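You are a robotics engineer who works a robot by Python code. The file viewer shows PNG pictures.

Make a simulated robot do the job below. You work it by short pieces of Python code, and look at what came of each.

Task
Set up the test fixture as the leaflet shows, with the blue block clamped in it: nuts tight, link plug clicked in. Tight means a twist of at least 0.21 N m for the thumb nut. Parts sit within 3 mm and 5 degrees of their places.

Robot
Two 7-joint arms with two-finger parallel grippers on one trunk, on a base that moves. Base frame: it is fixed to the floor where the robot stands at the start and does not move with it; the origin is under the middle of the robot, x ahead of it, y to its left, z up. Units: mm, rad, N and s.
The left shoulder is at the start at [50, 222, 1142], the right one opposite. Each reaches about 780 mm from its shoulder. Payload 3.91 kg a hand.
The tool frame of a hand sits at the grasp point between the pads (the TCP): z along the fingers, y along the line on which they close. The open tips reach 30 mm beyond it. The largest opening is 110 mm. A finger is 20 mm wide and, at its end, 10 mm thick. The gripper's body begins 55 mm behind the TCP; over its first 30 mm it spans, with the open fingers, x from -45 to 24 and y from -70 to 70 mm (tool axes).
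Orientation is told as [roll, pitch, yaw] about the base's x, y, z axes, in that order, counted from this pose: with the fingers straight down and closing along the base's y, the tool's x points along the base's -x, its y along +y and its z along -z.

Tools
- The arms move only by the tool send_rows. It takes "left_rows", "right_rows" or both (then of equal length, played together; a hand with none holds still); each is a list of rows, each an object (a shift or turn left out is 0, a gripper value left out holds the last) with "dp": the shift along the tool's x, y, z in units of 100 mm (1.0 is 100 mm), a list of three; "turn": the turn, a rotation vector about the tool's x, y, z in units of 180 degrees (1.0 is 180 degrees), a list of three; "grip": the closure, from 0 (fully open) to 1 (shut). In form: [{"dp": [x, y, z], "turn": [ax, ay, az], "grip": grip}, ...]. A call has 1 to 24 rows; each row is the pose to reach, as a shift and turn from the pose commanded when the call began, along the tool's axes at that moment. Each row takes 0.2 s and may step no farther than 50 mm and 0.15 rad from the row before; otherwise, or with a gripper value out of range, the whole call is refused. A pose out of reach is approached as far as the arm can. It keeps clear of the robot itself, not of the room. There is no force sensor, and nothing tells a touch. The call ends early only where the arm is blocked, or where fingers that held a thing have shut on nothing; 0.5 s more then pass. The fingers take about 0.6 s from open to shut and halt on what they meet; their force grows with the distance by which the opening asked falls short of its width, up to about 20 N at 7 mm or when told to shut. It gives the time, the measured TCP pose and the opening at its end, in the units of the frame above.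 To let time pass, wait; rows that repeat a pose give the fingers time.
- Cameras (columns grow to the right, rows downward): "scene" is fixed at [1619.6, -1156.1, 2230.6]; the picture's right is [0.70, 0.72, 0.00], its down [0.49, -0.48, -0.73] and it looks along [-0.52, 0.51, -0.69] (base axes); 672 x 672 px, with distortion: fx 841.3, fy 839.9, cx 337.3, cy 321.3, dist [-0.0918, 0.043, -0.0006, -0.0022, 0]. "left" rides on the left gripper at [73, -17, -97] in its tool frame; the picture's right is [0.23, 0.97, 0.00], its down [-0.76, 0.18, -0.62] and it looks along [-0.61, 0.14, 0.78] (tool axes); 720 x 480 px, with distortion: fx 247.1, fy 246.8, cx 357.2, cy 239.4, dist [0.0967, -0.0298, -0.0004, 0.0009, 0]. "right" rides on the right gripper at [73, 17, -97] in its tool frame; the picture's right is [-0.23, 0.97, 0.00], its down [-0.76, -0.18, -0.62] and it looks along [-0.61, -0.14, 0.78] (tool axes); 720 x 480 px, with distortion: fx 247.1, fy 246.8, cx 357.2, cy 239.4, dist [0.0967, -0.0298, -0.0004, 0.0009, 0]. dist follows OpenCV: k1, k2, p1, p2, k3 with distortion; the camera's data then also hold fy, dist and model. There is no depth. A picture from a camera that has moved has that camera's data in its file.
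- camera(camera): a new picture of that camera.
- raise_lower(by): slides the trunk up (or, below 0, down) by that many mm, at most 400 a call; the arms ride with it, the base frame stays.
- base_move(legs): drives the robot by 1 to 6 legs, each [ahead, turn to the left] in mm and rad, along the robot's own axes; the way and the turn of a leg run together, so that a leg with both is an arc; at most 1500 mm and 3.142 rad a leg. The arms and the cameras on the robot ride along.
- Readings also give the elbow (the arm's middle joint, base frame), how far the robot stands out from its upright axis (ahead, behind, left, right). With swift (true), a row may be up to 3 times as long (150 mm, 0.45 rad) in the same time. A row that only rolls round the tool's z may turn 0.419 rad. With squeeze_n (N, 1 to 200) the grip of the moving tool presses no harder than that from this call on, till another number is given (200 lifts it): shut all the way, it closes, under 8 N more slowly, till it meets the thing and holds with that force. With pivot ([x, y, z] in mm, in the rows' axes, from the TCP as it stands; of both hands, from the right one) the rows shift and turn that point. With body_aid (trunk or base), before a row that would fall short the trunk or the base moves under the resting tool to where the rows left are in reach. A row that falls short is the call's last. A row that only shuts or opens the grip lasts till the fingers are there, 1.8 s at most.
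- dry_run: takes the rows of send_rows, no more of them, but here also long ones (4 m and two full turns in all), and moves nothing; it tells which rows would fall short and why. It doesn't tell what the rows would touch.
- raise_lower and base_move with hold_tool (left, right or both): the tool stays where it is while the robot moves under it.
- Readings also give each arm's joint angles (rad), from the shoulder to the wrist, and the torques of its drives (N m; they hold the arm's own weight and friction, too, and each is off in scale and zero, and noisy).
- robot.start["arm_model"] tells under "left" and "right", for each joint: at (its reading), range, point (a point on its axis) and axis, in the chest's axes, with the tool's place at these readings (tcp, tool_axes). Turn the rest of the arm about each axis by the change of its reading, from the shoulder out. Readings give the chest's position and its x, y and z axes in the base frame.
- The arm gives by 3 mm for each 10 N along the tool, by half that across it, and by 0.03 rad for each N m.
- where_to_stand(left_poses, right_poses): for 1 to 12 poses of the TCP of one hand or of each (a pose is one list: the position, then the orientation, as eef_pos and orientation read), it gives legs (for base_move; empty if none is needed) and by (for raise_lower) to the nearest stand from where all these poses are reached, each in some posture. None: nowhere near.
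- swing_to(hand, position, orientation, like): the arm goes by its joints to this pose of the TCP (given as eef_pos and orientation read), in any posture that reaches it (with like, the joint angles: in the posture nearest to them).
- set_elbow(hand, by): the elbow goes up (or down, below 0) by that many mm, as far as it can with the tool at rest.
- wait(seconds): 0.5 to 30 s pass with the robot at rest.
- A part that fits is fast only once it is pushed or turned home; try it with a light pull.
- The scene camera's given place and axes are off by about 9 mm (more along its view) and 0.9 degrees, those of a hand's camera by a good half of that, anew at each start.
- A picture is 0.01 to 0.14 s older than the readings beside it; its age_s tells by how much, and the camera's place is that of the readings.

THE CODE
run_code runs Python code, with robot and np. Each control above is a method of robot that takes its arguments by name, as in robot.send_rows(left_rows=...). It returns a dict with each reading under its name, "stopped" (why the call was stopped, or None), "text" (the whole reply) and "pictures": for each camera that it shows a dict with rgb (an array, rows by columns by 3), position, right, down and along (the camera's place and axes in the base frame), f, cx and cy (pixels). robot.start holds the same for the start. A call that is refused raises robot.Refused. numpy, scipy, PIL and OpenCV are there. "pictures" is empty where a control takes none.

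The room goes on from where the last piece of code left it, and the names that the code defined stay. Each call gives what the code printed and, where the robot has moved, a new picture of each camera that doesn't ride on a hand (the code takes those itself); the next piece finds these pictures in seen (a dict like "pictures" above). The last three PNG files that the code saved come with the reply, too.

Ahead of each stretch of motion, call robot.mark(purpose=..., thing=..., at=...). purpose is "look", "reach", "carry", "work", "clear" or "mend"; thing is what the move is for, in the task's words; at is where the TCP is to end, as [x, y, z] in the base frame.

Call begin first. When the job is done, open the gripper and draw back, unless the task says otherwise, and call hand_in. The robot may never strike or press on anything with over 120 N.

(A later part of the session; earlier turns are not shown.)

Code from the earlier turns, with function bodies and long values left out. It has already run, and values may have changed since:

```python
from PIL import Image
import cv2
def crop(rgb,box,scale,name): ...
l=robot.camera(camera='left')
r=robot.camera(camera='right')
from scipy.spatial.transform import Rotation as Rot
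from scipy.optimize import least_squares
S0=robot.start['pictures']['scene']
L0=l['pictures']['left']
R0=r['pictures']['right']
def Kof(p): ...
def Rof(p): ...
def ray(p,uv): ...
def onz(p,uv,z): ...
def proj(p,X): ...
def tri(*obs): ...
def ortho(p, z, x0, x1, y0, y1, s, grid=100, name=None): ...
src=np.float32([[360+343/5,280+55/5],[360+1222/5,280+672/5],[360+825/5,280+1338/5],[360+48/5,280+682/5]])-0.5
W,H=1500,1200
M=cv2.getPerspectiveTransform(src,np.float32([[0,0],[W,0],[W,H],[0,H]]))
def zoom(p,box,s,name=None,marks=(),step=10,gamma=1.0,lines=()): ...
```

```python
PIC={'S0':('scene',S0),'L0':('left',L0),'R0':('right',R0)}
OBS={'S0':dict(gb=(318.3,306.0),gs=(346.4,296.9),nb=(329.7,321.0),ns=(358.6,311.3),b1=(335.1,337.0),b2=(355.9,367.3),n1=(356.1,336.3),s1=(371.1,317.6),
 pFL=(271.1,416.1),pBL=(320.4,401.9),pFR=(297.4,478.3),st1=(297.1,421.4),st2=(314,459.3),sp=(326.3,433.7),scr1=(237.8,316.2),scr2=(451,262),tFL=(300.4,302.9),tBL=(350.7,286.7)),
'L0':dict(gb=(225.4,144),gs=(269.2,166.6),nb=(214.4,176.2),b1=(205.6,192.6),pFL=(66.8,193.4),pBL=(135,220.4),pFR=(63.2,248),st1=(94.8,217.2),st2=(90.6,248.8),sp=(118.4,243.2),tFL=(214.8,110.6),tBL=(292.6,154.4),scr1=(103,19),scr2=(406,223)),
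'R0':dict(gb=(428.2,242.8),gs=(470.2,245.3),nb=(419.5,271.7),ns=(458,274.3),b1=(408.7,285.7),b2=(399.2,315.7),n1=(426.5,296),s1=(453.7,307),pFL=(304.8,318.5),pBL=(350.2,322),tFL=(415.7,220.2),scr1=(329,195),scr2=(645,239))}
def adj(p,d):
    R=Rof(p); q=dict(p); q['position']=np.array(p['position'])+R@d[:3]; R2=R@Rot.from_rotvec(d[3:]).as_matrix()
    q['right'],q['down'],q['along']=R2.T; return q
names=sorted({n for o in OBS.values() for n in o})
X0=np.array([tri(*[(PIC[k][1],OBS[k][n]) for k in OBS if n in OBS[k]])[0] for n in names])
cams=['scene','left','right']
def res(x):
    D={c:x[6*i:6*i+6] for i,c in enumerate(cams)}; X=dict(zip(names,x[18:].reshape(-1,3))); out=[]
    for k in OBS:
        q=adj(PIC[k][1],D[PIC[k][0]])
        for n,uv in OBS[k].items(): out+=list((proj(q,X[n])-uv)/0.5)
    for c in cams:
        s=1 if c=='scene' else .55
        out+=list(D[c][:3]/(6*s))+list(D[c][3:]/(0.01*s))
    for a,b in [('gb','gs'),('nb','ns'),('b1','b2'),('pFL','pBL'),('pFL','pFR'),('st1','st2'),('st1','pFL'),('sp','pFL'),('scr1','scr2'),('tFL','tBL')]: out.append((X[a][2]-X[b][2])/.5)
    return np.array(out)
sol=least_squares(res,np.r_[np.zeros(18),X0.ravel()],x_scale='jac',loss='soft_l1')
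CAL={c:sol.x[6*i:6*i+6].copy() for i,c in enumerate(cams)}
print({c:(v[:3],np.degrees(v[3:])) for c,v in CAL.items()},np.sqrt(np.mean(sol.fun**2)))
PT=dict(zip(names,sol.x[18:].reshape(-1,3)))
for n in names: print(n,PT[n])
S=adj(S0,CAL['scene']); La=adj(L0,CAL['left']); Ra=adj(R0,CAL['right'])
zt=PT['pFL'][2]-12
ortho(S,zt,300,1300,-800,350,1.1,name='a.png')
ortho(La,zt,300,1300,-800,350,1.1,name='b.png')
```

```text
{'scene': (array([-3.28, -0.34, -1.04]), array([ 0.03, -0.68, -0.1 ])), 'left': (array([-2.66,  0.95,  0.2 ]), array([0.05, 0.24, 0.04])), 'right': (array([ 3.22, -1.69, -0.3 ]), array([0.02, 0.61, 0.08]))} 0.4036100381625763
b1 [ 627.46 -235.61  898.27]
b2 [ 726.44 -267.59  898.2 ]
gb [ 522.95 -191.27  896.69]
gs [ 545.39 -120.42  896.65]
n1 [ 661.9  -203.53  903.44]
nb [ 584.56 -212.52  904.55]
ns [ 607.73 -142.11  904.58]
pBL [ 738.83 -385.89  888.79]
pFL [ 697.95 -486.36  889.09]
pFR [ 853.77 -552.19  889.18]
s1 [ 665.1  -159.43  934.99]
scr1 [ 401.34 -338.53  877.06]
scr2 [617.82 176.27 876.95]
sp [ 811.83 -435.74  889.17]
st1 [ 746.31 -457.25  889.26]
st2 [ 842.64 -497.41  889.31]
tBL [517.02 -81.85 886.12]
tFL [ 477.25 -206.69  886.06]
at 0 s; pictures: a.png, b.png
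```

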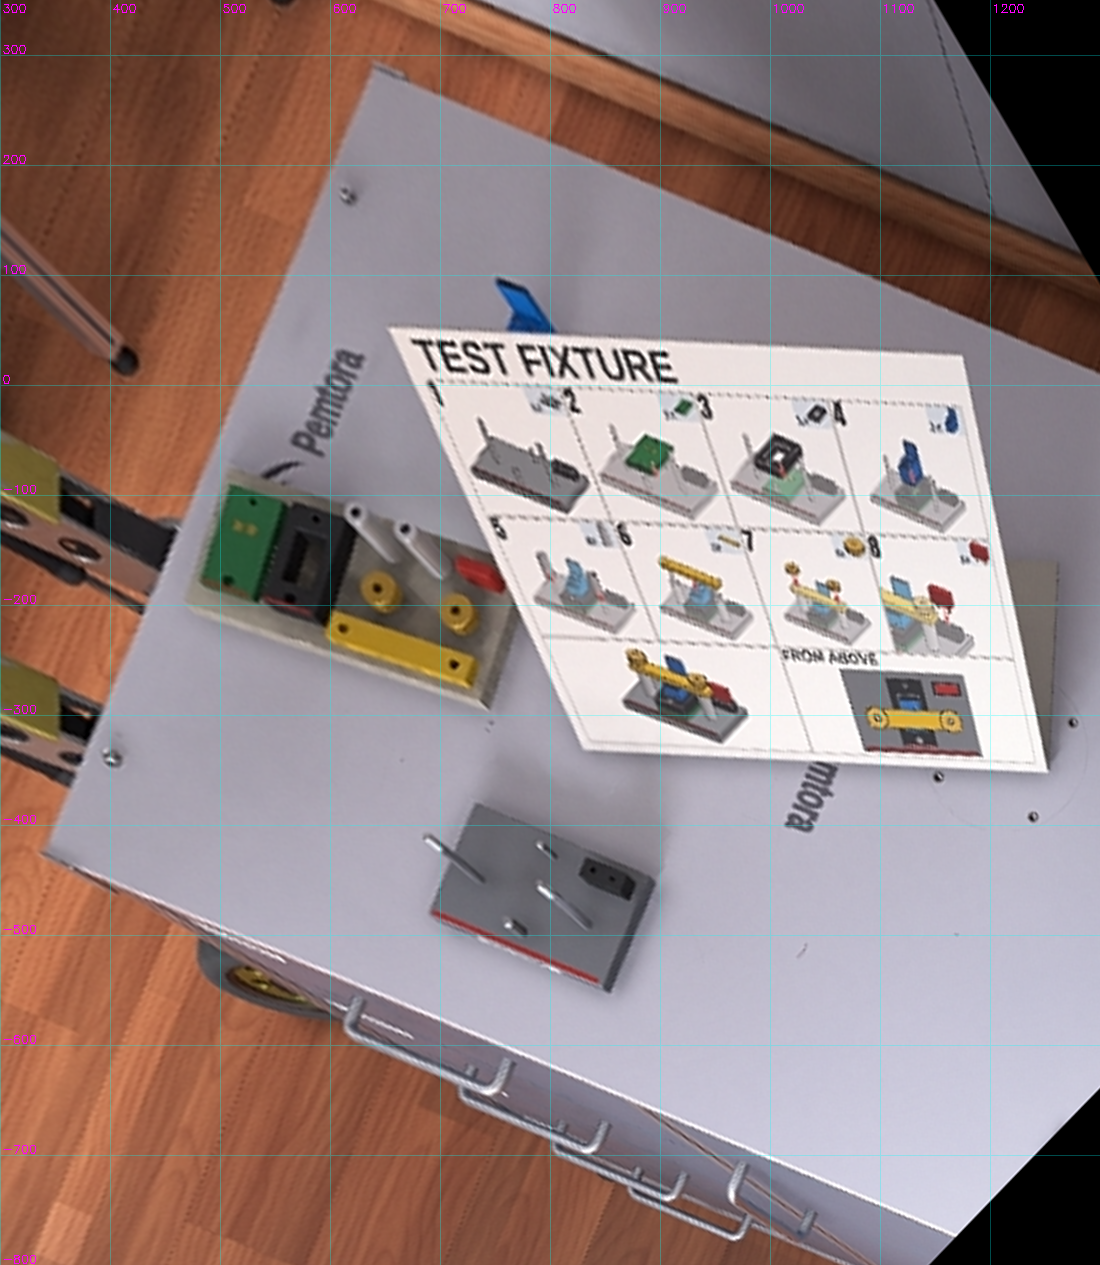

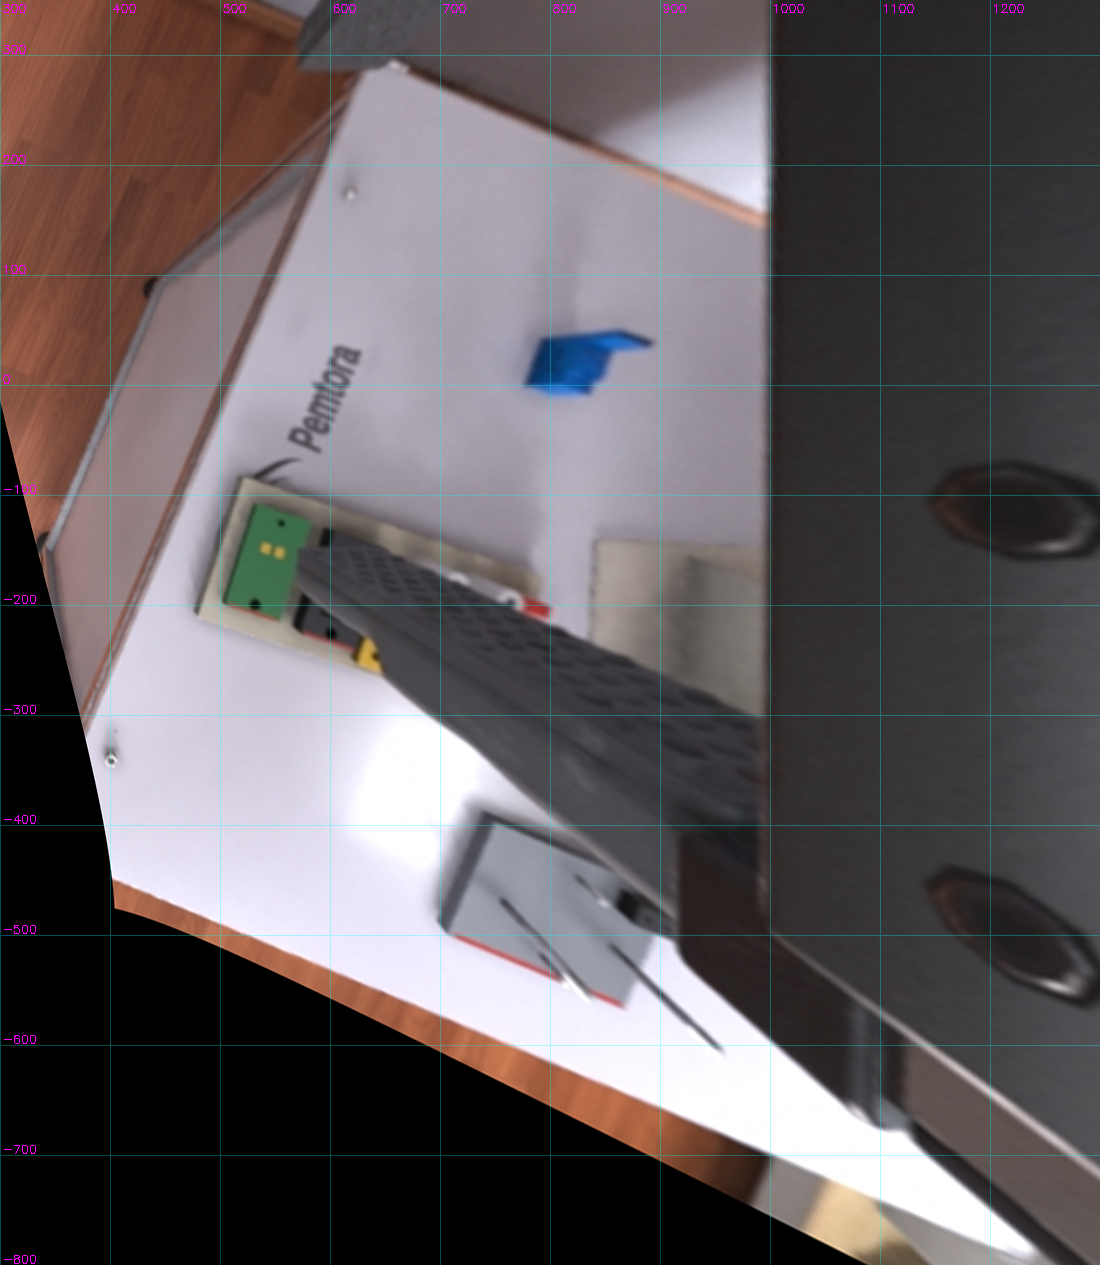

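```python
TH=np.radians(-22.9); C0=np.array([340,-425.]); U=np.array([np.cos(TH),np.sin(TH)]); V=np.array([-U[1],U[0]])
def uv_(P): P=np.asarray(P,float); return np.r_[(P[:2]-C0)@U,(P[:2]-C0)@V,P[2:]]
def xy_(u,v,z=None): 
    p=C0+u*U+v*V
    return p if z is None else np.r_[p,z]
PT['n2']=onz(S,(372,356.6),PT['n1'][2]); PT['s2']=onz(S,(380.4,330.3),PT['s1'][2]); PT['plug']=onz(S,(389.5,352),905); PT['blk']=np.array([803,18,900.]); PT['sock']=onz(S,(335,450),905); PT['bp']=onz(S,(292,443.5),889)
for n in PT: print(n,PT[n],uv_(PT[n]))
A=onz(S,src[3],876);B=onz(S,src[2],876)
for z in (1000,1050,1100,1130,1160):
    a=onz(S,src[0],z);b=onz(S,src[1],z); print(z,a,b,np.linalg.norm(a-b),np.linalg.norm(A-B),(a-A)@(B-A)/np.linalg.norm(A-B))
print(A,B,uv_(A))
# wheel
for z in (90,100,110): print('wheel',onz(S,(206,398),z))
def pose(n,yaw,dz=25): return [*map(float,PT[n][:2]),float(PT[n][2]+dz),0,0,yaw]
for yaw in (TH,TH+np.pi/2):
  for hand in ('left','right'):
    for nm in (['gb','gs','s1','s2','plug','n2','st1','st2','sock','blk'],['gb','gs','s1','s2','plug','n2','st1','st2','sock'],['blk'],['st1','st2']):
        try: w=robot.where_to_stand(**{hand+'_poses':[pose(n,float(yaw)) for n in nm]}); print(round(yaw,2),hand,len(nm),w['text'][:250])
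        except Exception as e: print(hand,len(nm),e)
```

```text
b1 [ 627.46 -235.61  898.27] [191.11 286.32 898.27]
b2 [ 726.44 -267.59  898.2 ] [294.74 295.38 898.2 ]
gb [ 522.95 -191.27  896.69] [ 77.58 286.5  896.69]
gs [ 545.39 -120.42  896.65] [ 70.68 360.5  896.65]
n1 [ 661.9  -203.53  903.44] [210.35 329.28 903.44]
nb [ 584.56 -212.52  904.55] [142.6  290.9  904.55]
ns [ 607.73 -142.11  904.58] [136.55 364.78 904.58]
pBL [ 738.83 -385.89  888.79] [352.18 191.22 888.79]
pFL [ 697.95 -486.36  889.09] [353.62  82.77 889.09]
pFR [ 853.77 -552.19  889.18] [522.77  82.75 889.18]
s1 [ 665.1  -159.43  934.99] [196.14 371.15 934.99]
scr1 [ 401.34 -338.53  877.06] [ 22.85 103.52 877.06]
scr2 [617.82 176.27 876.95] [ 21.96 661.99 876.95]
sp [ 811.83 -435.74  889.17] [438.82 173.71 889.17]
st1 [ 746.31 -457.25  889.26] [386.84 128.39 889.26]
st2 [ 842.64 -497.41  889.31] [491.2  128.88 889.31]
tBL [517.02 -81.85 886.12] [ 29.54 384.99 886.12]
tFL [ 477.25 -206.69  886.06] [ 41.48 254.51 886.06]
n2 [ 731.64 -223.24  903.44] [282.26 338.26 903.44]
s2 [ 708.47 -174.38  934.99] [241.91 374.25 934.99]
plug [ 749.56 -186.5   905.  ] [284.48 379.08 905.  ]
blk [803.  18. 900.] [254.13 588.25 900.  ]
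sock [ 863.26 -459.87  905.  ] [495.59 171.49 905.  ]
bp [ 782.14 -502.57  889.  ] [437.48 100.59 889.  ]
1000 [ 738.91  -56.9  1000.  ] [1214.56  -79.93 1000.  ] 476.20863890578624 422.22872733545296 -103.7256144345176
1050 [ 774.58 -101.64 1050.  ] [1230.93 -123.73 1050.  ] 456.87513409603076 422.22872733545296 -66.19234569003616
1100 [ 810.26 -146.38 1100.  ] [1247.29 -167.54 1100.  ] 437.54162928627505 422.22872733545296 -28.659076945554737
1130 [ 831.67 -173.22 1130.  ] [1257.11 -193.82 1130.  ] 425.9415264004218 422.22872733545296 -6.13911569886607
1160 [ 853.08 -200.06 1160.  ] [1266.93 -220.1  1160.  ] 414.34142351456836 422.22872733545296 16.380845547822833
[ 831.13 -331.38  876.  ] [1252.99 -349.2   876.  ] [416.   277.35 876.  ]
wheel [ -63.1  -193.58   90.  ]
wheel [ -55.26 -198.08  100.  ]
wheel [ -47.41 -202.59  110.  ]
-0.4 left 10 legs: None
by: None
-0.4 left 9 legs: [[0.0, -1.145], [906.2, 0.0], [0.0, 0.883]]
by: 0.0
-0.4 left 1 legs: [[150.0, 0.0], [0.0, -1.047]]
by: 0.0
-0.4 left 2 legs: [[0.0, -1.145], [906.2, 0.0], [0.0, 1.145]]
by: 0.0
-0.4 right 10 legs: None
by: None
-0.4 right 9 legs: None
by: None
-0.4 right 1 legs: [[0.0, 0.785], [424.3, 0.0], [0.0, -0.785]]
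by: 0.0
-0.4 right 2 legs: [[0.0, -1.145], [906.2, 0.0], [0.0, 2.192]]
by: 0.0
1.17 left 10 legs: None
by: None
1.17 left 9 legs: [[0.0, -1.145], [906.2, 0.0], [0.0, 0.883]]
by: 0.0
1.17 left 1 legs: [[150.0, 0.0], [0.0, -1.047]]
by: 0.0
1.17 left 2 legs: [[0.0, -1.145], [906.2, 0.0], [0.0, 1.145]]
by: 0.0
1.17 right 10 legs: None
by: None
1.17 right 9 legs: None
by: None
1.17 right 1 legs: [[0.0, 0.785], [424.3, 0.0], [0.0, -0.785]]
by: 0.0
1.17 right 2 legs: [[0.0, -1.145], [906.2, 0.0], [0.0, 2.192]]
by: 0.0
at 0 s; pictures: scene
```

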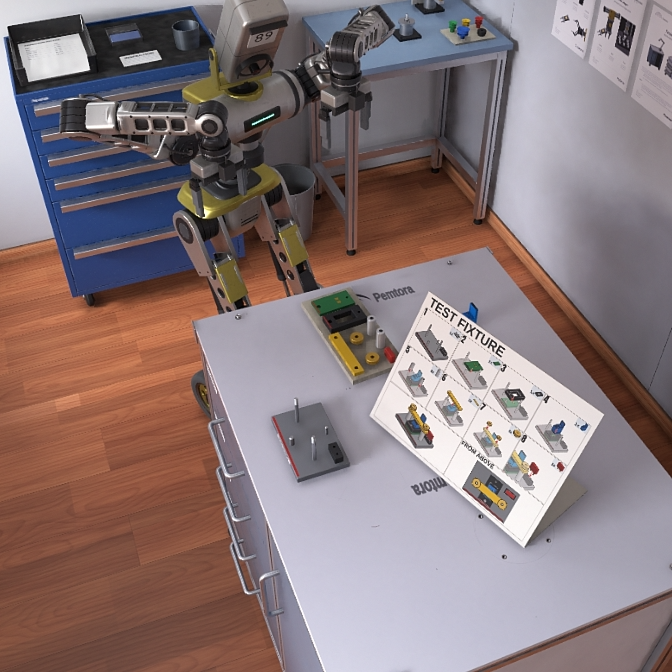

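```python
def ony(p,uv,y):
    d=ray(p,uv); o=np.array(p['position'],float); return (o+d*((y-o[1])/d[:,1])[:,None]).squeeze()
rim=np.array([[243,1057],[225,1047],[210,1058],[212,1090],[228,1130],[250,1163],[268,1180]])/4.5+[150,150]
for y in (-200,-230,-260,-290,-314):
    P=ony(S,rim,y)[:,[0,2]]; A_=np.c_[2*P,np.ones(len(P))]; s=np.linalg.lstsq(A_,(P**2).sum(1),rcond=None)[0]
    print(y,'rim centre',s[:2],'r',np.sqrt(s[2]+s[:2]@s[:2]),'hip',ony(S,(184.5,229),y),'thigh',ony(S,(228,309),y))
ortho(Ra,0,-300,1500,-1900,300,0.5,grid=250,name='a.png')
a=zoom(S0,(290,0,400,150),6,gamma=.7); b=zoom(S0,(160,80,270,230),6,gamma=.7)
Image.fromarray(np.hstack([a,b])).save('b.png')
AM=robot.start['arm_model']
def fk(q,hand='left',pts=False):
    m=AM[hand]; R=np.eye(3); t=np.zeros(3); P=[]
    for i in range(7):
        p=np.array(m['point'][i]); a=np.array(m['axis'][i]); a/=np.linalg.norm(a)
        P.append(R@p+t)
        Ri=cv2.Rodrigues(a*(q[i]-m['at'][i]))[0]
        t=t+R@(p-Ri@p); R=R@Ri
    out=(R@np.array(m['tcp'])+t, R@np.array(m['tool_axes']).T)
    return out+(np.array(P),) if pts else out
for e in (0.035,0.2,0.4,0.6,0.8,1.2,2.0,2.5):
    q=np.array(AM['left']['at']); q[3]=e; P=fk(q,pts=True)[2]; print(e,np.linalg.norm(P[5]-P[1]))
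print(fk(np.zeros(7),pts=True))
```

```text
-200 rim centre [-37.58 102.77] r 69.44264090807124 hip [ -10.84 -200.    837.49] thigh [ 152.4  -200.    647.23]
-230 rim centre [ 14.21 169.38] r 67.26989190491763 hip [  40.11 -230.    881.11] thigh [ 198.25 -230.    696.8 ]
-260 rim centre [ 66.   235.99] r 65.09714290175846 hip [  91.07 -260.    924.72] thigh [ 244.09 -260.    746.37]
-290 rim centre [117.79 302.59] r 62.9243938986034 hip [ 142.02 -290.    968.34] thigh [ 289.94 -290.    795.94]
-314 rim centre [159.23 355.88] r 61.18619469607914 hip [ 182.79 -314.   1003.24] thigh [ 326.62 -314.    835.6 ]
0.035 586.226603727418
0.2 586.676442666026
0.4 581.8745290476259
0.6 571.2603307488946
0.8 554.9399935922793
1.2 505.8892642785813
2.0 350.07821089655005
2.5 222.70912904537187
(array([  50.06,  222.23, -775.62]), array([[-1., -0.,  0.],
       [-0.,  1., -0.],
       [-0., -0., -1.]]), array([[  50.  ,  157.8 ,    0.  ],
       [  50.  ,  222.2 ,    0.  ],
       [  50.  ,  222.23,  -89.29],
       [  70.  ,  222.24, -297.62],
       [  50.04,  222.17, -389.73],
       [  50.03,  222.2 , -585.62],
       [  50.  ,  222.18, -640.62]]))
at 0 s; pictures: a.png, b.png
```

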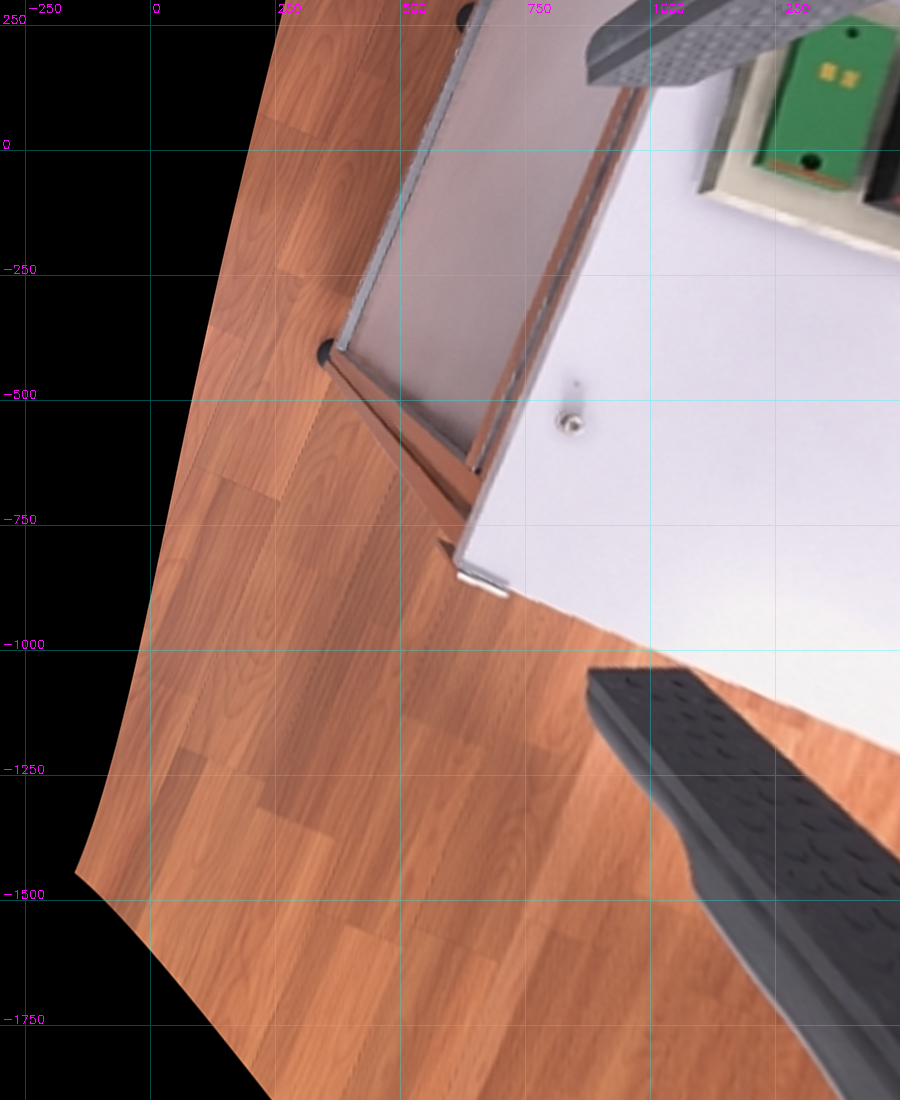

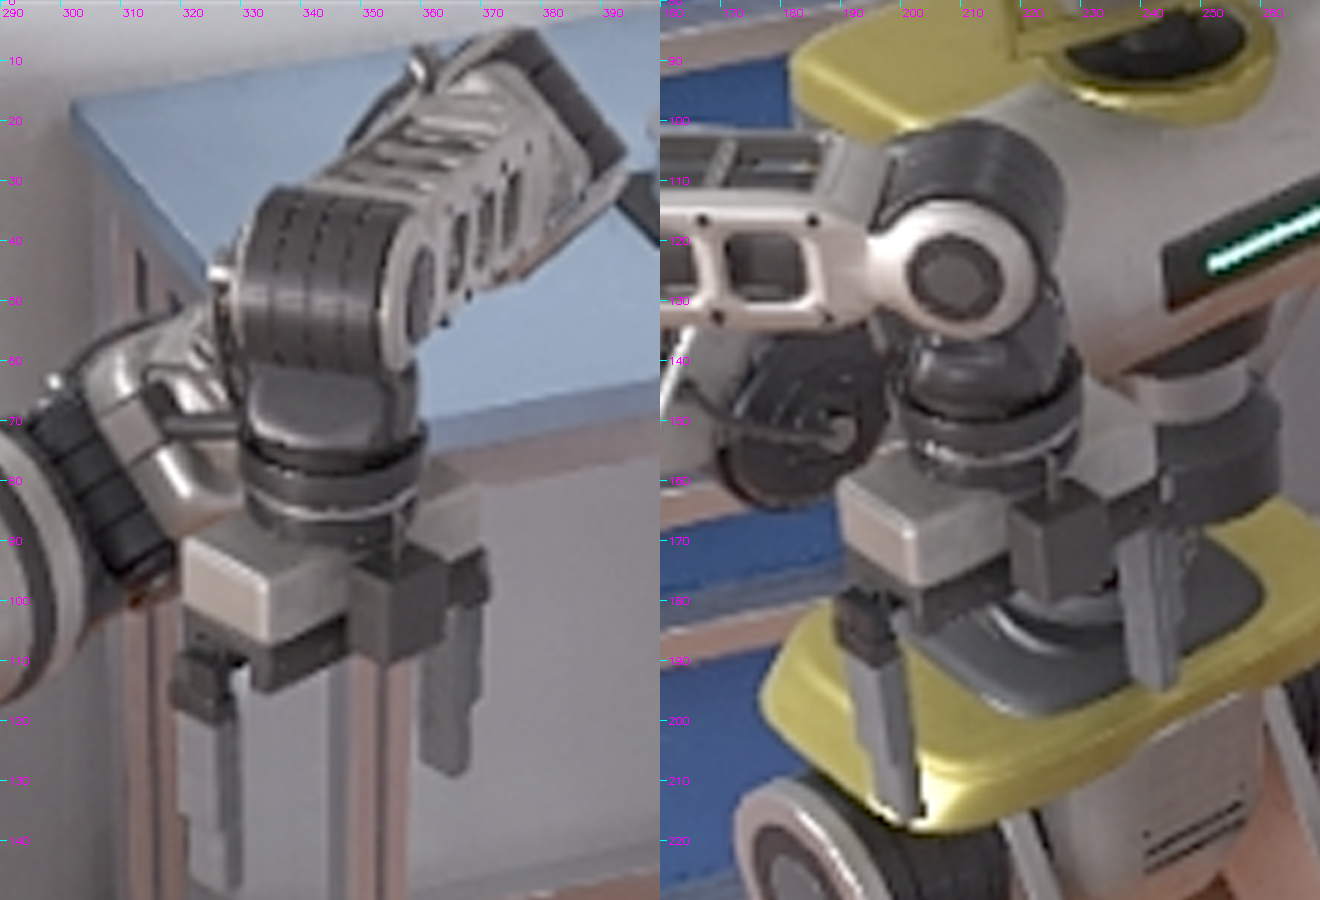

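```python
D0=np.diag([-1.,1,-1])
def Rrpy(o): return Rot.from_euler('xyz',o).as_matrix()@D0
def rpy(R): return Rot.from_matrix(R@D0).as_euler('xyz')
def Rz(a): return Rot.from_euler('z',a).as_matrix()
def Rt(yaw,tilt=0): return Rrpy([0,tilt,yaw])   # tilt>0: fingers lean toward tool +x (camera side ends up on top)
def row(P0,R0_,P,R,g=None):
    d={'dp':[float(x) for x in R0_.T@(np.asarray(P)-P0)/100],'turn':[float(x) for x in Rot.from_matrix(R0_.T@R).as_rotvec()/np.pi]}
    if g is not None: d['grip']=float(np.clip(g,0,1))
    return d
print(Rt(TH-np.pi/2,.8))
st=robot.start
P0=np.array(st['left_eef_pos']); RR0=Rrpy(st['left_orientation'])
def test(u0,v0,h,seq):
    c=xy_(u0,v0,0); Rb=Rz(TH+np.radians(h))
    rows=[row(P0,RR0,Rb.T@(P-c),Rb.T@R) for P,R in seq]
    return robot.dry_run(left_rows=rows)
Y=Rt(TH); 
def seq1(t): 
    YB=Rt(TH-np.pi/2,t)
    return [(xy_(438,137,1100),Y),(xy_(74,323,1020),Y),(xy_(74,323,917),Y),(xy_(74,323,1000),Y),(xy_(438,137,1020),Y),(xy_(438,137,920),Y),(xy_(438,137,1020),Y),(xy_(230,400,1030),YB),(xy_(254,570,990),YB),(xy_(254,578,915),YB),(xy_(230,400,1030),YB),(xy_(438,127,1020),YB),(xy_(438,127,940),YB)]
for u0,v0,h in [(110,-305,5),(60,-305,5),(150,-305,5),(110,-335,15),(160,-335,15),(200,-365,25)]:
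    for t in (.7,.9):
        try: print(u0,v0,h,t,test(u0,v0,h,seq1(t))['text'][:600])
        except Exception as e: print(e)
```

```text
[[ 0.27  0.92  0.28]
 [ 0.64 -0.39  0.66]
 [ 0.72  0.   -0.7 ]]
110 -305 5 0.7 left hand would fall short: row 2, 3, 4, 5, 8, 9, 10, 11, 12, 13 (row 2: joint 6, 7 at its end (1 is at the shoulder); short by 287.0 mm and 0.0 rad; another posture of the arm reaches the last pose; with body_aid the robot looks for a place from which the rows are in reach)
110 -305 5 0.9 left hand would fall short: row 2, 3, 4, 5, 8, 9, 10, 11, 12, 13 (row 2: joint 6, 7 at its end (1 is at the shoulder); short by 287.0 mm and 0.0 rad; another posture of the arm reaches the last pose; with body_aid the robot looks for a place from which the rows are in reach)
60 -305 5 0.7 left hand would fall short: row 2, 3, 4, 5, 8, 9, 10, 11, 12, 13 (row 2: joint 6, 7 at its end (1 is at the shoulder); short by 268.0 mm and 0.0 rad; another posture of the arm reaches the last pose; with body_aid the robot looks for a place from which the rows are in reach)
60 -305 5 0.9 left hand would fall short: row 2, 3, 4, 5, 8, 9, 10, 11, 12, 13 (row 2: joint 6, 7 at its end (1 is at the shoulder); short by 268.0 mm and 0.0 rad; another posture of the arm reaches the last pose; with body_aid the robot looks for a place from which the rows are in reach)
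150 -305 5 0.7 left hand would fall short: row 2, 3, 4, 5, 8, 9, 10, 11, 12, 13 (row 2: joint 6 at its end (1 is at the shoulder); short by 399.0 mm and 0.0 rad; another posture of the arm reaches the last pose; with body_aid the robot looks for a place from which the rows are in reach)
150 -305 5 0.9 left hand would fall short: row 2, 3, 4, 5, 8, 9, 10, 11, 12, 13 (row 2: joint 6 at its end (1 is at the shoulder); short by 399.0 mm and 0.0 rad; another posture of the arm reaches the last pose; with body_aid the robot looks for a place from which the rows are in reach)
110 -335 15 0.7 left hand would fall short: row 2, 3, 4, 5, 8, 9, 10, 11, 12, 13 (row 2: joint 6, 7 at its end (1 is at the shoulder); short by 326.0 mm and 0.0 rad; another posture of the arm reaches the last pose; with body_aid the robot looks for a place from which the rows are in reach)
110 -335 15 0.9 left hand would fall short: row 2, 3, 4, 5, 8, 9, 10, 11, 12, 13 (row 2: joint 6, 7 at its end (1 is at the shoulder); short by 326.0 mm and 0.0 rad; another posture of the arm reaches the last pose; with body_aid the robot looks for a place from which the rows are in reach)
160 -335 15 0.7 left hand would fall short: row 2, 3, 4, 5, 8, 9, 10, 11, 12, 13 (row 2: joint 7 at its end (1 is at the shoulder); short by 340.0 mm and 0.0 rad; another posture of the arm reaches the last pose; with body_aid the robot looks for a place from which the rows are in reach)
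160 -335 15 0.9 left hand would fall short: row 2, 3, 4, 5, 8, 9, 10, 11, 12, 13 (row 2: joint 7 at its end (1 is at the shoulder); short by 340.0 mm and 0.0 rad; another posture of the arm reaches the last pose; with body_aid the robot looks for a place from which the rows are in reach)
200 -365 25 0.7 left hand would fall short: row 2, 3, 4, 5, 8, 9, 10, 11, 12, 13 (row 2: joint 6, 7 at its end (1 is at the shoulder); short by 405.0 mm and 0.0 rad; another posture of the arm reaches the last pose; with body_aid the robot looks for a place from which the rows are in reach)
200 -365 25 0.9 left hand would fall short: row 2, 3, 4, 5, 8, 9, 10, 11, 12, 13 (row 2: joint 6, 7 at its end (1 is at the shoulder); short by 405.0 mm and 0.0 rad; another posture of the arm reaches the last pose; with body_aid the robot looks for a place from which the rows are in reach)
at 0 s; pictures: scene
```

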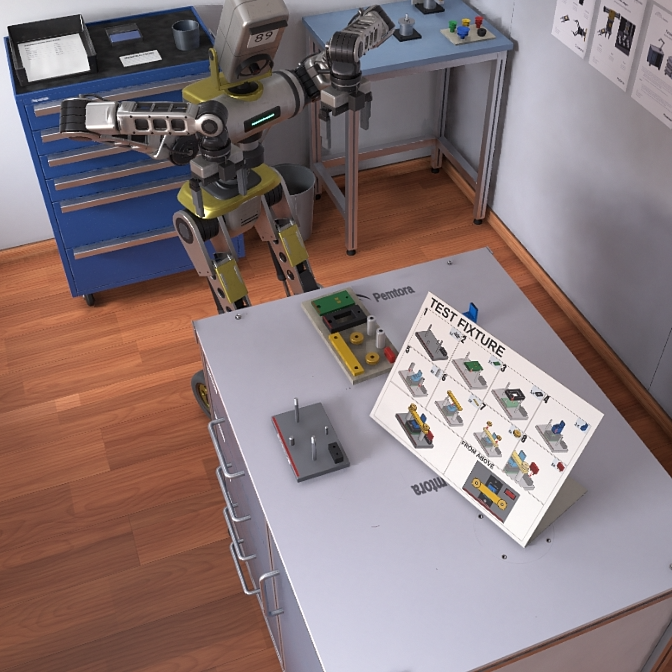

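```python
LIM=np.array(AM['left']['range'])
def ik(Pc,Rc,q0,w=0.0):
    def f(q):
        p,R=fk(q); return np.r_[(p-Pc),200*Rot.from_matrix(Rc.T@R).as_rotvec(),0.5*(q-q0),w*((q-LIM.mean(1))/(np.ptp(LIM,axis=1)/2))**4]
    s=least_squares(f,np.clip(q0,LIM[:,0]+1e-3,LIM[:,1]-1e-3),bounds=(LIM[:,0],LIM[:,1])); return s.x,np.linalg.norm(s.fun[:6])
Y=Rt(TH+np.pi); Y2=Rt(TH-np.pi/2)
def seq1(t): 
    YB=Rt(TH-np.pi/2,t)
    return [(xy_(438,137,1100),Rt(TH+2.2)),(xy_(74,323,1020),Y),(xy_(74,323,917),Y),(xy_(74,323,1000),Y),(xy_(438,137,1020),Y),(xy_(438,137,920),Y),(xy_(438,137,1020),Y),(xy_(230,400,1030),YB),(xy_(254,570,990),YB),(xy_(254,578,915),YB),(xy_(230,400,1030),YB),(xy_(438,127,1020),YB),(xy_(438,127,940),YB)]
for u0,v0,h in [(110,-305,5),(40,-305,5),(0,-305,5),(110,-335,15),(40,-325,15)]:
    for t in (.8,):
        try: print(u0,v0,h,t,test(u0,v0,h,seq1(t))['text'][:300])
        except Exception as e: print(e)
        q=np.array(st['left_joint angles']); c=xy_(u0,v0,1142); Rb=Rz(TH+np.radians(h))
        for P,R in seq1(t):
            q,e=ik(Rb.T@(P-c),Rb.T@R,q,1.); print('   ',q,round(e,1),fk(q,pts=True)[2][3])
```

```text
110 -305 5 0.8 left hand would fall short: row 2, 3, 4, 5, 8, 9, 10, 11, 12, 13 (row 2: joint 6 at its end (1 is at the shoulder); short by 355.0 mm and 0.803 rad; another posture of the arm reaches the last pose; with body_aid the robot looks for a place from which the rows are in reach)
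    [ 2.31  1.37 -1.91  1.79 -1.34  1.91 -0.59] 0.0 [112.87 509.8   48.02]
    [ 1.49  2.49 -1.36  1.71 -1.48  1.72 -0.85] 0.0 [-173.53  418.38   22.86]
    [ 1.21  2.46 -1.71  1.73 -1.34  1.17 -0.88] 0.0 [-155.14  425.78   73.81]
    [ 1.21  2.53 -1.46  1.73 -1.3   1.43 -0.89] 0.0 [-166.23  410.09   83.17]
    [ 1.64  1.46 -1.42  1.9  -1.49  1.78  0.36] 0.0 [102.95 515.67   6.81]
    [ 1.43  1.48 -1.53  1.92 -1.62  1.48  0.36] 0.0 [ 97.55 516.61  -5.92]
    [ 1.71  1.46 -1.49  1.9  -1.49  1.77  0.36] 0.0 [102.46 515.7    9.02]
    [ 1.51  2.2  -1.48  1.98 -2.29  1.38  1.33] 0.0 [-107.91  475.03   10.92]
    [ 1.32  1.78 -1.49  1.06 -2.1   0.92  1.02] 0.0 [  8.11 517.27  12.38]
    [ 1.06  1.68 -1.59  0.93 -1.98  0.67  1.16] 0.0 [ 38.97 520.23   5.7 ]
    [ 1.08  2.24 -1.32  1.98 -2.18  1.16  1.51] 0.0 [-98.03 467.02  84.4 ]
    [ 2.08  1.16 -2.12  2.18 -1.98  2.01  2.37] 0.0 [173.42 487.64  57.29]
    [ 1.85  1.13 -2.15  2.15 -2.13  1.88  2.5 ] 0.0 [190.26 483.93  28.26]
40 -305 5 0.8 left hand would fall short: row 8, 9, 10, 11, 12, 13 (row 8: joint 3, 7 at its end (1 is at the shoulder); short by 124.0 mm and 1.728 rad; another posture of the arm reaches the last pose; with body_aid the robot looks for a place from which the rows are in reach)
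    [ 2.26  1.14 -2.01  1.52 -1.3   1.78 -0.68] 0.0 [164.82 484.41  83.88]
    [ 1.41  2.34 -1.33  1.74 -1.44  1.68 -0.67] 0.0 [-139.97  449.48   35.04]
    [ 1.27  2.31 -1.64  1.76 -1.42  1.25 -0.67] 0.0 [-128.77  454.82   53.9 ]
    [ 1.19  2.38 -1.38  1.75 -1.32  1.45 -0.7 ] 0.0 [-134.98  442.65   78.47]
    [ 1.76  1.23 -1.59  1.62 -1.5   1.73  0.31] 0.0 [164.94 496.6   21.68]
    [ 1.56  1.25 -1.66  1.65 -1.58  1.47  0.31] 0.0 [163.08 498.2   -3.05]
    [ 1.86  1.23 -1.72  1.62 -1.47  1.69  0.3 ] 0.0 [163.44 496.34  30.91]
    [ 1.52  1.97 -1.47  1.87 -2.33  1.48  1.41] 0.0 [-46.01 504.54   6.45]
    [ 1.39  1.58 -1.47  0.9  -2.18  0.99  1.02] 0.0 [ 67.5  519.97  -1.29]
    [ 1.15  1.48 -1.54  0.74 -2.04  0.77  1.11] 0.0 [ 93.51 516.7  -18.71]
    [ 1.02  2.02 -1.17  1.87 -2.2   1.31  1.56] 0.0 [-41.61 498.3   65.95]
    [ 1.94  0.99 -2.    1.9  -2.01  1.95  2.27] 0.0 [219.92 460.57  57.29]
    [ 1.8   0.95 -2.1   1.87 -2.08  1.8   2.4 ] 0.0 [234.75 454.02  33.15]
0 -305 5 0.8 left hand would fall short: row 8, 9, 10, 11, 12, 13 (row 8: joint 7 at its end (1 is at the shoulder); short by 124.0 mm and 1.763 rad; another posture of the arm reaches the last pose; with body_aid the robot looks for a place from which the rows are in reach)
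    [ 2.2   1.   -2.03  1.34 -1.27  1.73 -0.75] 0.0 [197.32 462.79  96.89]
    [ 1.38  2.24 -1.3   1.73 -1.43  1.67 -0.57] 0.0 [-115.33  467.58   37.8 ]
    [ 1.25  2.22 -1.6   1.75 -1.43  1.26 -0.58] 0.0 [-104.68  472.14   50.78]
    [ 1.13  2.28 -1.32  1.74 -1.31  1.44 -0.61] 0.0 [-110.35  460.37   80.85]
    [ 1.76  1.1  -1.62  1.44 -1.5   1.7   0.25] 0.0 [199.37 478.84  28.28]
    [ 1.58  1.12 -1.68  1.46 -1.56  1.46  0.26] 0.0 [198.73 480.76  -1.56]
    [ 1.86  1.1  -1.76  1.44 -1.45  1.66  0.25] 0.0 [197.74 478.2   40.15]
    [ 1.55  1.83 -1.49  1.79 -2.35  1.52  1.44] 0.0 [ -7.81 514.82   2.53]
    [ 1.47  1.44 -1.53  0.75 -2.19  1.    1.  ] 0.0 [108.84 514.58  -5.27]
    [ 1.23  1.32 -1.57  0.55 -2.02  0.78  1.04] 0.0 [137.4  505.71 -30.93]
    [ 1.08  1.87 -1.15  1.79 -2.25  1.42  1.53] 0.0 [ -7.4  512.18  39.92]
    [ 1.89  0.89 -1.97  1.71 -2.02  1.91  2.2 ] 0.0 [244.78 441.04  56.09]
    [ 1.77  0.85 -2.07  1.69 -2.07  1.76  2.33] 0.0 [257.89 433.76  31.64]
110 -335 15 0.8 left hand would fall short: row 8, 9, 10, 11, 12, 13 (row 8: joint 3, 7 at its end (1 is at the shoulder); short by 129.0 mm and 1.78 rad; another posture of the arm reaches the last pose; with body_aid the robot looks for a place from which the rows are in reach)
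    [ 2.26  1.08 -2.01  1.57 -1.26  1.75 -0.76] 0.0 [176.14 476.36  92.01]
    [ 1.37  2.17 -1.29  1.6  -1.45  1.67 -0.81] 0.0 [-98.2  478.48  36.49]
    [ 1.25  2.15 -1.59  1.62 -1.4   1.27 -0.82] 0.0 [-88.64 482.23  46.27]
    [ 1.08  2.22 -1.3   1.61 -1.29  1.43 -0.85] 0.0 [-92.4  471.11  82.11]
    [ 1.75  1.18 -1.58  1.67 -1.49  1.72  0.24] 0.0 [179.71 489.81  23.1 ]
    [ 1.56  1.19 -1.66  1.69 -1.59  1.47  0.24] 0.0 [178.23 491.5   -2.93]
    [ 1.87  1.18 -1.73  1.67 -1.45  1.67  0.23] 0.0 [177.64 489.41  35.83]
    [ 1.61  1.86 -1.54  1.81 -2.33  1.41  1.3 ] 0.0 [-15.04 513.3   -2.09]
    [ 1.49  1.38 -1.55  0.71 -2.11  0.91  0.85] 0.0 [124.99 510.85  -5.77]
    [ 1.25  1.26 -1.55  0.49 -1.94  0.7   0.84] 0.0 [155.72 498.9  -35.12]
    [ 1.15  1.89 -1.21  1.81 -2.24  1.3   1.39] 0.0 [-15.18 510.97  36.58]
    [ 1.94  0.95 -1.99  1.99 -2.03  1.91  2.24] 0.0 [226.96 454.58  60.49]
    [ 1.8   0.91 -2.1   1.97 -2.14  1.78  2.37] 0.0 [242.53 447.37  34.71]
40 -325 15 0.8 left hand would fall short: row 8, 9, 10, 11, 12, 13 (row 8: joint 7 at its end (1 is at the shoulder); short by 129.0 mm and 1.78 rad; another posture of the arm reaches the last pose; with body_aid the robot looks for a place from which the rows are in reach)
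    [ 2.16  0.84 -2.03  1.29 -1.2   1.68 -0.83] 0.0 [231.71 431.36 110.5 ]
    [ 1.38  2.02 -1.25  1.64 -1.48  1.7  -0.62] 0.0 [-59.43 498.27  27.96]
    [ 1.2   2.01 -1.5   1.66 -1.44  1.3  -0.63] 0.0 [-52.01 499.55  40.55]
    [ 1.01  2.09 -1.17  1.66 -1.31  1.45 -0.65] 0.0 [-56.94 489.87  76.75]
    [ 1.74  0.94 -1.61  1.39 -1.49  1.69  0.19] 0.0 [238.62 451.05  32.  ]
    [ 1.58  0.95 -1.69  1.42 -1.55  1.46  0.2 ] 0.0 [238.85 453.09  -0.8 ]
    [ 1.85  0.93 -1.77  1.39 -1.41  1.62  0.19] 0.0 [236.36 449.83  49.29]
    [ 1.67  1.65 -1.6   1.72 -2.35  1.49  1.39] 0.0 [ 47.88 520.48  -0.76]
    [ 1.53  1.16 -1.61  0.52 -2.1   0.93  0.87] 0.0 [185.86 487.67  -6.24]
    [ 1.31  0.97 -1.56  0.14 -1.9   0.71  0.73] 3.5 [228.42 456.33 -48.2 ]
    [ 1.73  0.79 -1.69  0.03 -2.01  1.46  0.66] 130.4 [271.82 418.89  32.94]
    [ 1.95  0.72 -2.06  1.7  -1.95  1.79  2.2 ] 0.0 [272.29 404.63  79.26]
    [ 1.78  0.7  -2.09  1.67 -2.06  1.7   2.3 ] 0.0 [286.32 399.88  39.43]
at 0 s; pictures: scene
```

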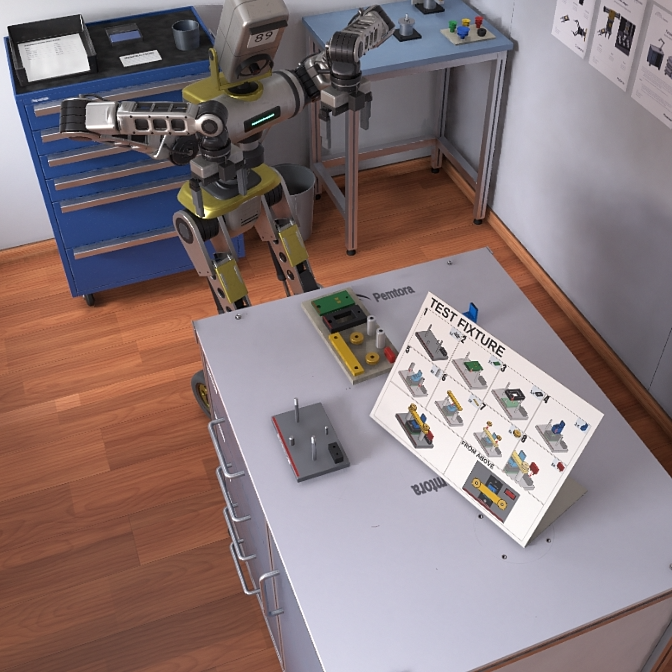

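```python
def unwrap(rows):
    prev=np.zeros(3)
    for r_ in rows:
        t=np.array(r_['turn']); n=np.linalg.norm(t)
        if n>1e-6:
            alt=t*(n-2)/n
            if np.linalg.norm(alt-prev)<np.linalg.norm(t-prev): t=alt
        r_['turn']=[float(x) for x in t]; prev=t
    return rows
def test(u0,v0,h,seq,dz=0):
    c=xy_(u0,v0,dz); Rb=Rz(TH+np.radians(h))
    return robot.dry_run(left_rows=unwrap([row(P0,RR0,Rb.T@(P-c),Rb.T@R) for P,R in seq]))
for u0,v0,h in [(70,-305,5),(40,-305,5),(70,-320,10),(110,-335,15)]:
    for t in (.7,.8):
        try: print(u0,v0,h,t,test(u0,v0,h,seq1(t))['text'][:200])
        except Exception as e: print(e)
def sim(legs,s):
    s=np.array(s,float); T=[s.copy()]
    for d,a in legs:
        for i in range(30):
            s[2]+=a/60; s[:2]+=d/30*np.array([np.cos(s[2]),np.sin(s[2])]); s[2]+=a/60; T.append(s.copy())
    return np.array(T)
def clear(T,hw=230):
    F=np.array([[x,y] for x in np.linspace(-293,310,25) for y in (-hw,0,hw)]); m=1e9
    for s in T:
        P=F@Rz(s[2])[:2,:2].T+s[:2]; m=min(m,np.hypot(np.maximum(-P[:,0],0),np.maximum(-P[:,1],0)).min())
    return m
s0=np.r_[uv_([0,0]),-TH]; goal=np.array([55,-308,np.radians(6)])
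for a1,R_ in [(-105,350),(-105,400),(-100,350)]:
    a1=np.radians(a1); a2=goal[2]-s0[2]-a1
    mk=lambda x:[[40,a1],[x[0],0],[R_*a2,a2],[x[1],0]]
    x=least_squares(lambda x:sim(mk(x),s0)[-1,:2]-goal[:2],[100,100]).x
    print(np.array(mk(x)),clear(sim(mk(x),s0)))
```

```text
70 -305 5 0.7 every row is in reach
70 -305 5 0.8 every row is in reach
40 -305 5 0.7 every row is in reach
40 -305 5 0.8 every row is in reach
70 -320 10 0.7 every row is in reach
70 -320 10 0.8 every row is in reach
110 -335 15 0.7 left hand would fall short: row 10 (row 10: joint 4 at its end (1 is at the shoulder); short by 9.0 mm and 0.0 rad; another posture of the arm reaches the last pose; with body_aid the robot looks for 
110 -335 15 0.8 every row is in reach
[[ 40.    -1.83]
 [261.42   0.  ]
 [538.17   1.54]
 [ 84.69   0.  ]] 46.85614045232933
[[ 40.    -1.83]
 [213.04   0.  ]
 [615.05   1.54]
 [ 36.32   0.  ]] 46.85614045229164
[[ 40.    -1.75]
 [294.84   0.  ]
 [507.63   1.45]
 [ 59.03   0.  ]] 46.856140452353316
at 0 s; pictures: scene
```

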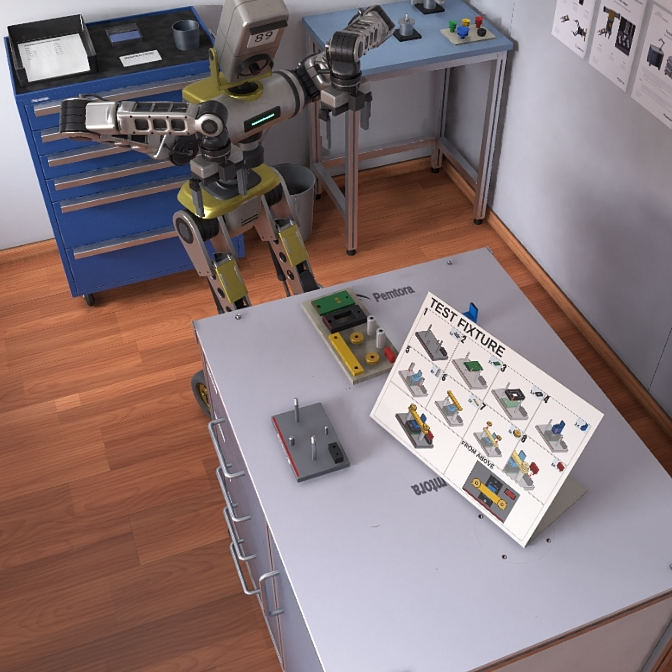

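```python
robot.mark(purpose='reach',thing='green board on the parts tray',at=[float(x) for x in xy_(455,-256,1242)])
def show(o):
    print({k:(np.round(v,3).tolist() if not isinstance(v,(str,type(None))) else v) for k,v in o.items() if k in ('stopped','time','left_eef_pos','left_orientation','left_grip_width','left_joint angles','left_joint torques','robot x, y, heading','chest position','left_elbow')})
o=robot.base_move(legs=[[40,-1.833],[261,0],[269,0.77]])
show(o); b=o['robot x, y, heading']; print(uv_(b[:2]),np.degrees(b[2]-TH),o['stands out'],o['chest axes'])
```

```text
{'stopped': None, 'time': 8.6, 'left_eef_pos': [165.3, -908.2, 1241.5], 'left_orientation': [-0.002, -0.002, -1.099], 'left_grip_width': 110.3, 'left_joint angles': [2.391, 0.147, -1.789, 1.215, -0.784, 1.782, -2.075], 'left_joint torques': [11.59, 2.49, 4.91, -3.28, 0.24, 0.07, -0.08], 'left_elbow': [307.3, -669.0, 1356.5], 'robot x, y, heading': [-27.6, -552.5, -1.101], 'chest position': [-26.3, -552.4, 1141.3]}
[-289.01 -260.49] -40.18265324390364 [450.0, 293.0, 314.0, 537.0] [[0.4522, -0.8919, -0.0003], [0.8919, 0.4522, -0.0002], [0.0003, -0.0002, 1.0]]
at 9 s; pictures: scene
```

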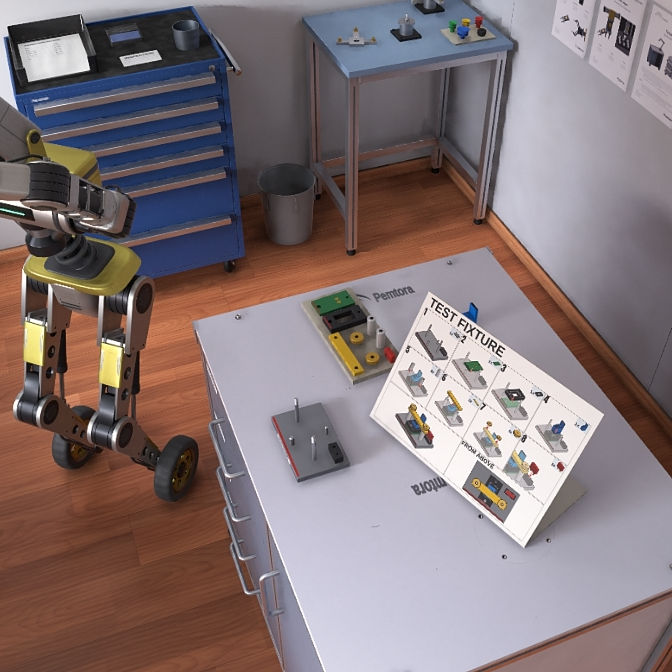

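```python
def loc(P,b): return Rz(b[2]).T@(np.asarray(P)-[b[0],b[1],0])
print('wheel hub',loc(onz(S,(185,469),100),b),'knee',[loc(onz(S,(123,436),z),b) for z in (400,450,500)],'hip',loc(onz(S,(144,298),840),b))
s1=np.r_[uv_(b[:2]),b[2]-TH]; goal=np.array([65,-308,np.radians(6)])
a2=goal[2]-s1[2]
for ex in (0,.1,.2,.3):
    mk=lambda x:[[x[0],a2+ex],[x[1],-ex]]
    x=least_squares(lambda x:sim(mk(x),s1)[-1,:2]-goal[:2],[100,100]).x
    print(np.array(mk(x)),clear(sim(mk(x),s1)))
```

```text
wheel hub [-39.25 203.15 100.  ] knee [array([103.48, 127.07, 400.  ]), array([135.75, 156.16, 450.  ]), array([168.02, 185.25, 500.  ])] hip [-16.41 210.42 840.  ]
[[220.74   0.81]
 [149.5    0.  ]] 46.85614045234064
[[267.84   0.91]
 [104.46  -0.1 ]] 35.87279951286729
[[315.21   1.01]
 [ 59.17  -0.2 ]] 7.595737037934271
[[362.86   1.11]
 [ 13.62  -0.3 ]] 0.0
at 9 s; pictures: none, as the robot has not moved
```

```python
def clear(T):
    F=np.array([[-293,0],[-150,215],[-75,215],[0,220],[70,220],[140,200],[215,195]]); m=1e9
    for s in T:
        P=F@Rz(s[2])[:2,:2].T+s[:2]; m=min(m,np.hypot(np.maximum(-P[:,0],0),np.maximum(-P[:,1],0)).min())
    return m
goal=np.array([85,-302,np.radians(13)]); a2=goal[2]-s1[2]
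mk=lambda x:[[float(x[0]),float(a2)],[float(x[1]),0]]
x=least_squares(lambda x:sim(mk(x),s1)[-1,:2]-goal[:2],[100,100]).x
print(np.array(mk(x)),clear(sim(mk(x),s1)))
assert clear(sim(mk(x),s1))>50
robot.mark(purpose='reach',thing='green board on the parts tray',at=[float(x) for x in xy_(475,-202,1242)])
o=robot.base_move(legs=mk(x))
show(o); b=o['robot x, y, heading']; print(uv_(b[:2]),np.degrees(b[2]-TH),o['stands out'],o['chest axes'])
```

```text
[[288.55   0.93]
 [106.22   0.  ]] 63.63336068294561
{'stopped': "stopped in leg 2: the robot was blocked (the scanner: something stands in the base's way); the commanded pose is now the measured one", 'time': 16.0, 'left_eef_pos': [697.6, -787.9, 1241.4], 'left_orientation': [-0.002, -0.002, -0.157], 'left_grip_width': 110.3, 'left_joint angles': [2.391, 0.147, -1.787, 1.215, -0.784, 1.782, -2.073], 'left_joint torques': [11.69, 1.97, 4.92, -3.31, 0.29, 0.09, -0.05], 'left_elbow': [586.9, -530.3, 1356.2], 'robot x, y, heading': [298.5, -733.0, -0.16], 'chest position': [297.4, -732.2, 1141.8]}
[  81.62 -299.87] 13.732675277906829 [450.0, 293.0, 314.0, 537.0] [[0.9873, -0.1586, 0.0], [0.1586, 0.9873, 0.0], [0.0, 0.0, 1.0]]
at 16 s; pictures: scene
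```

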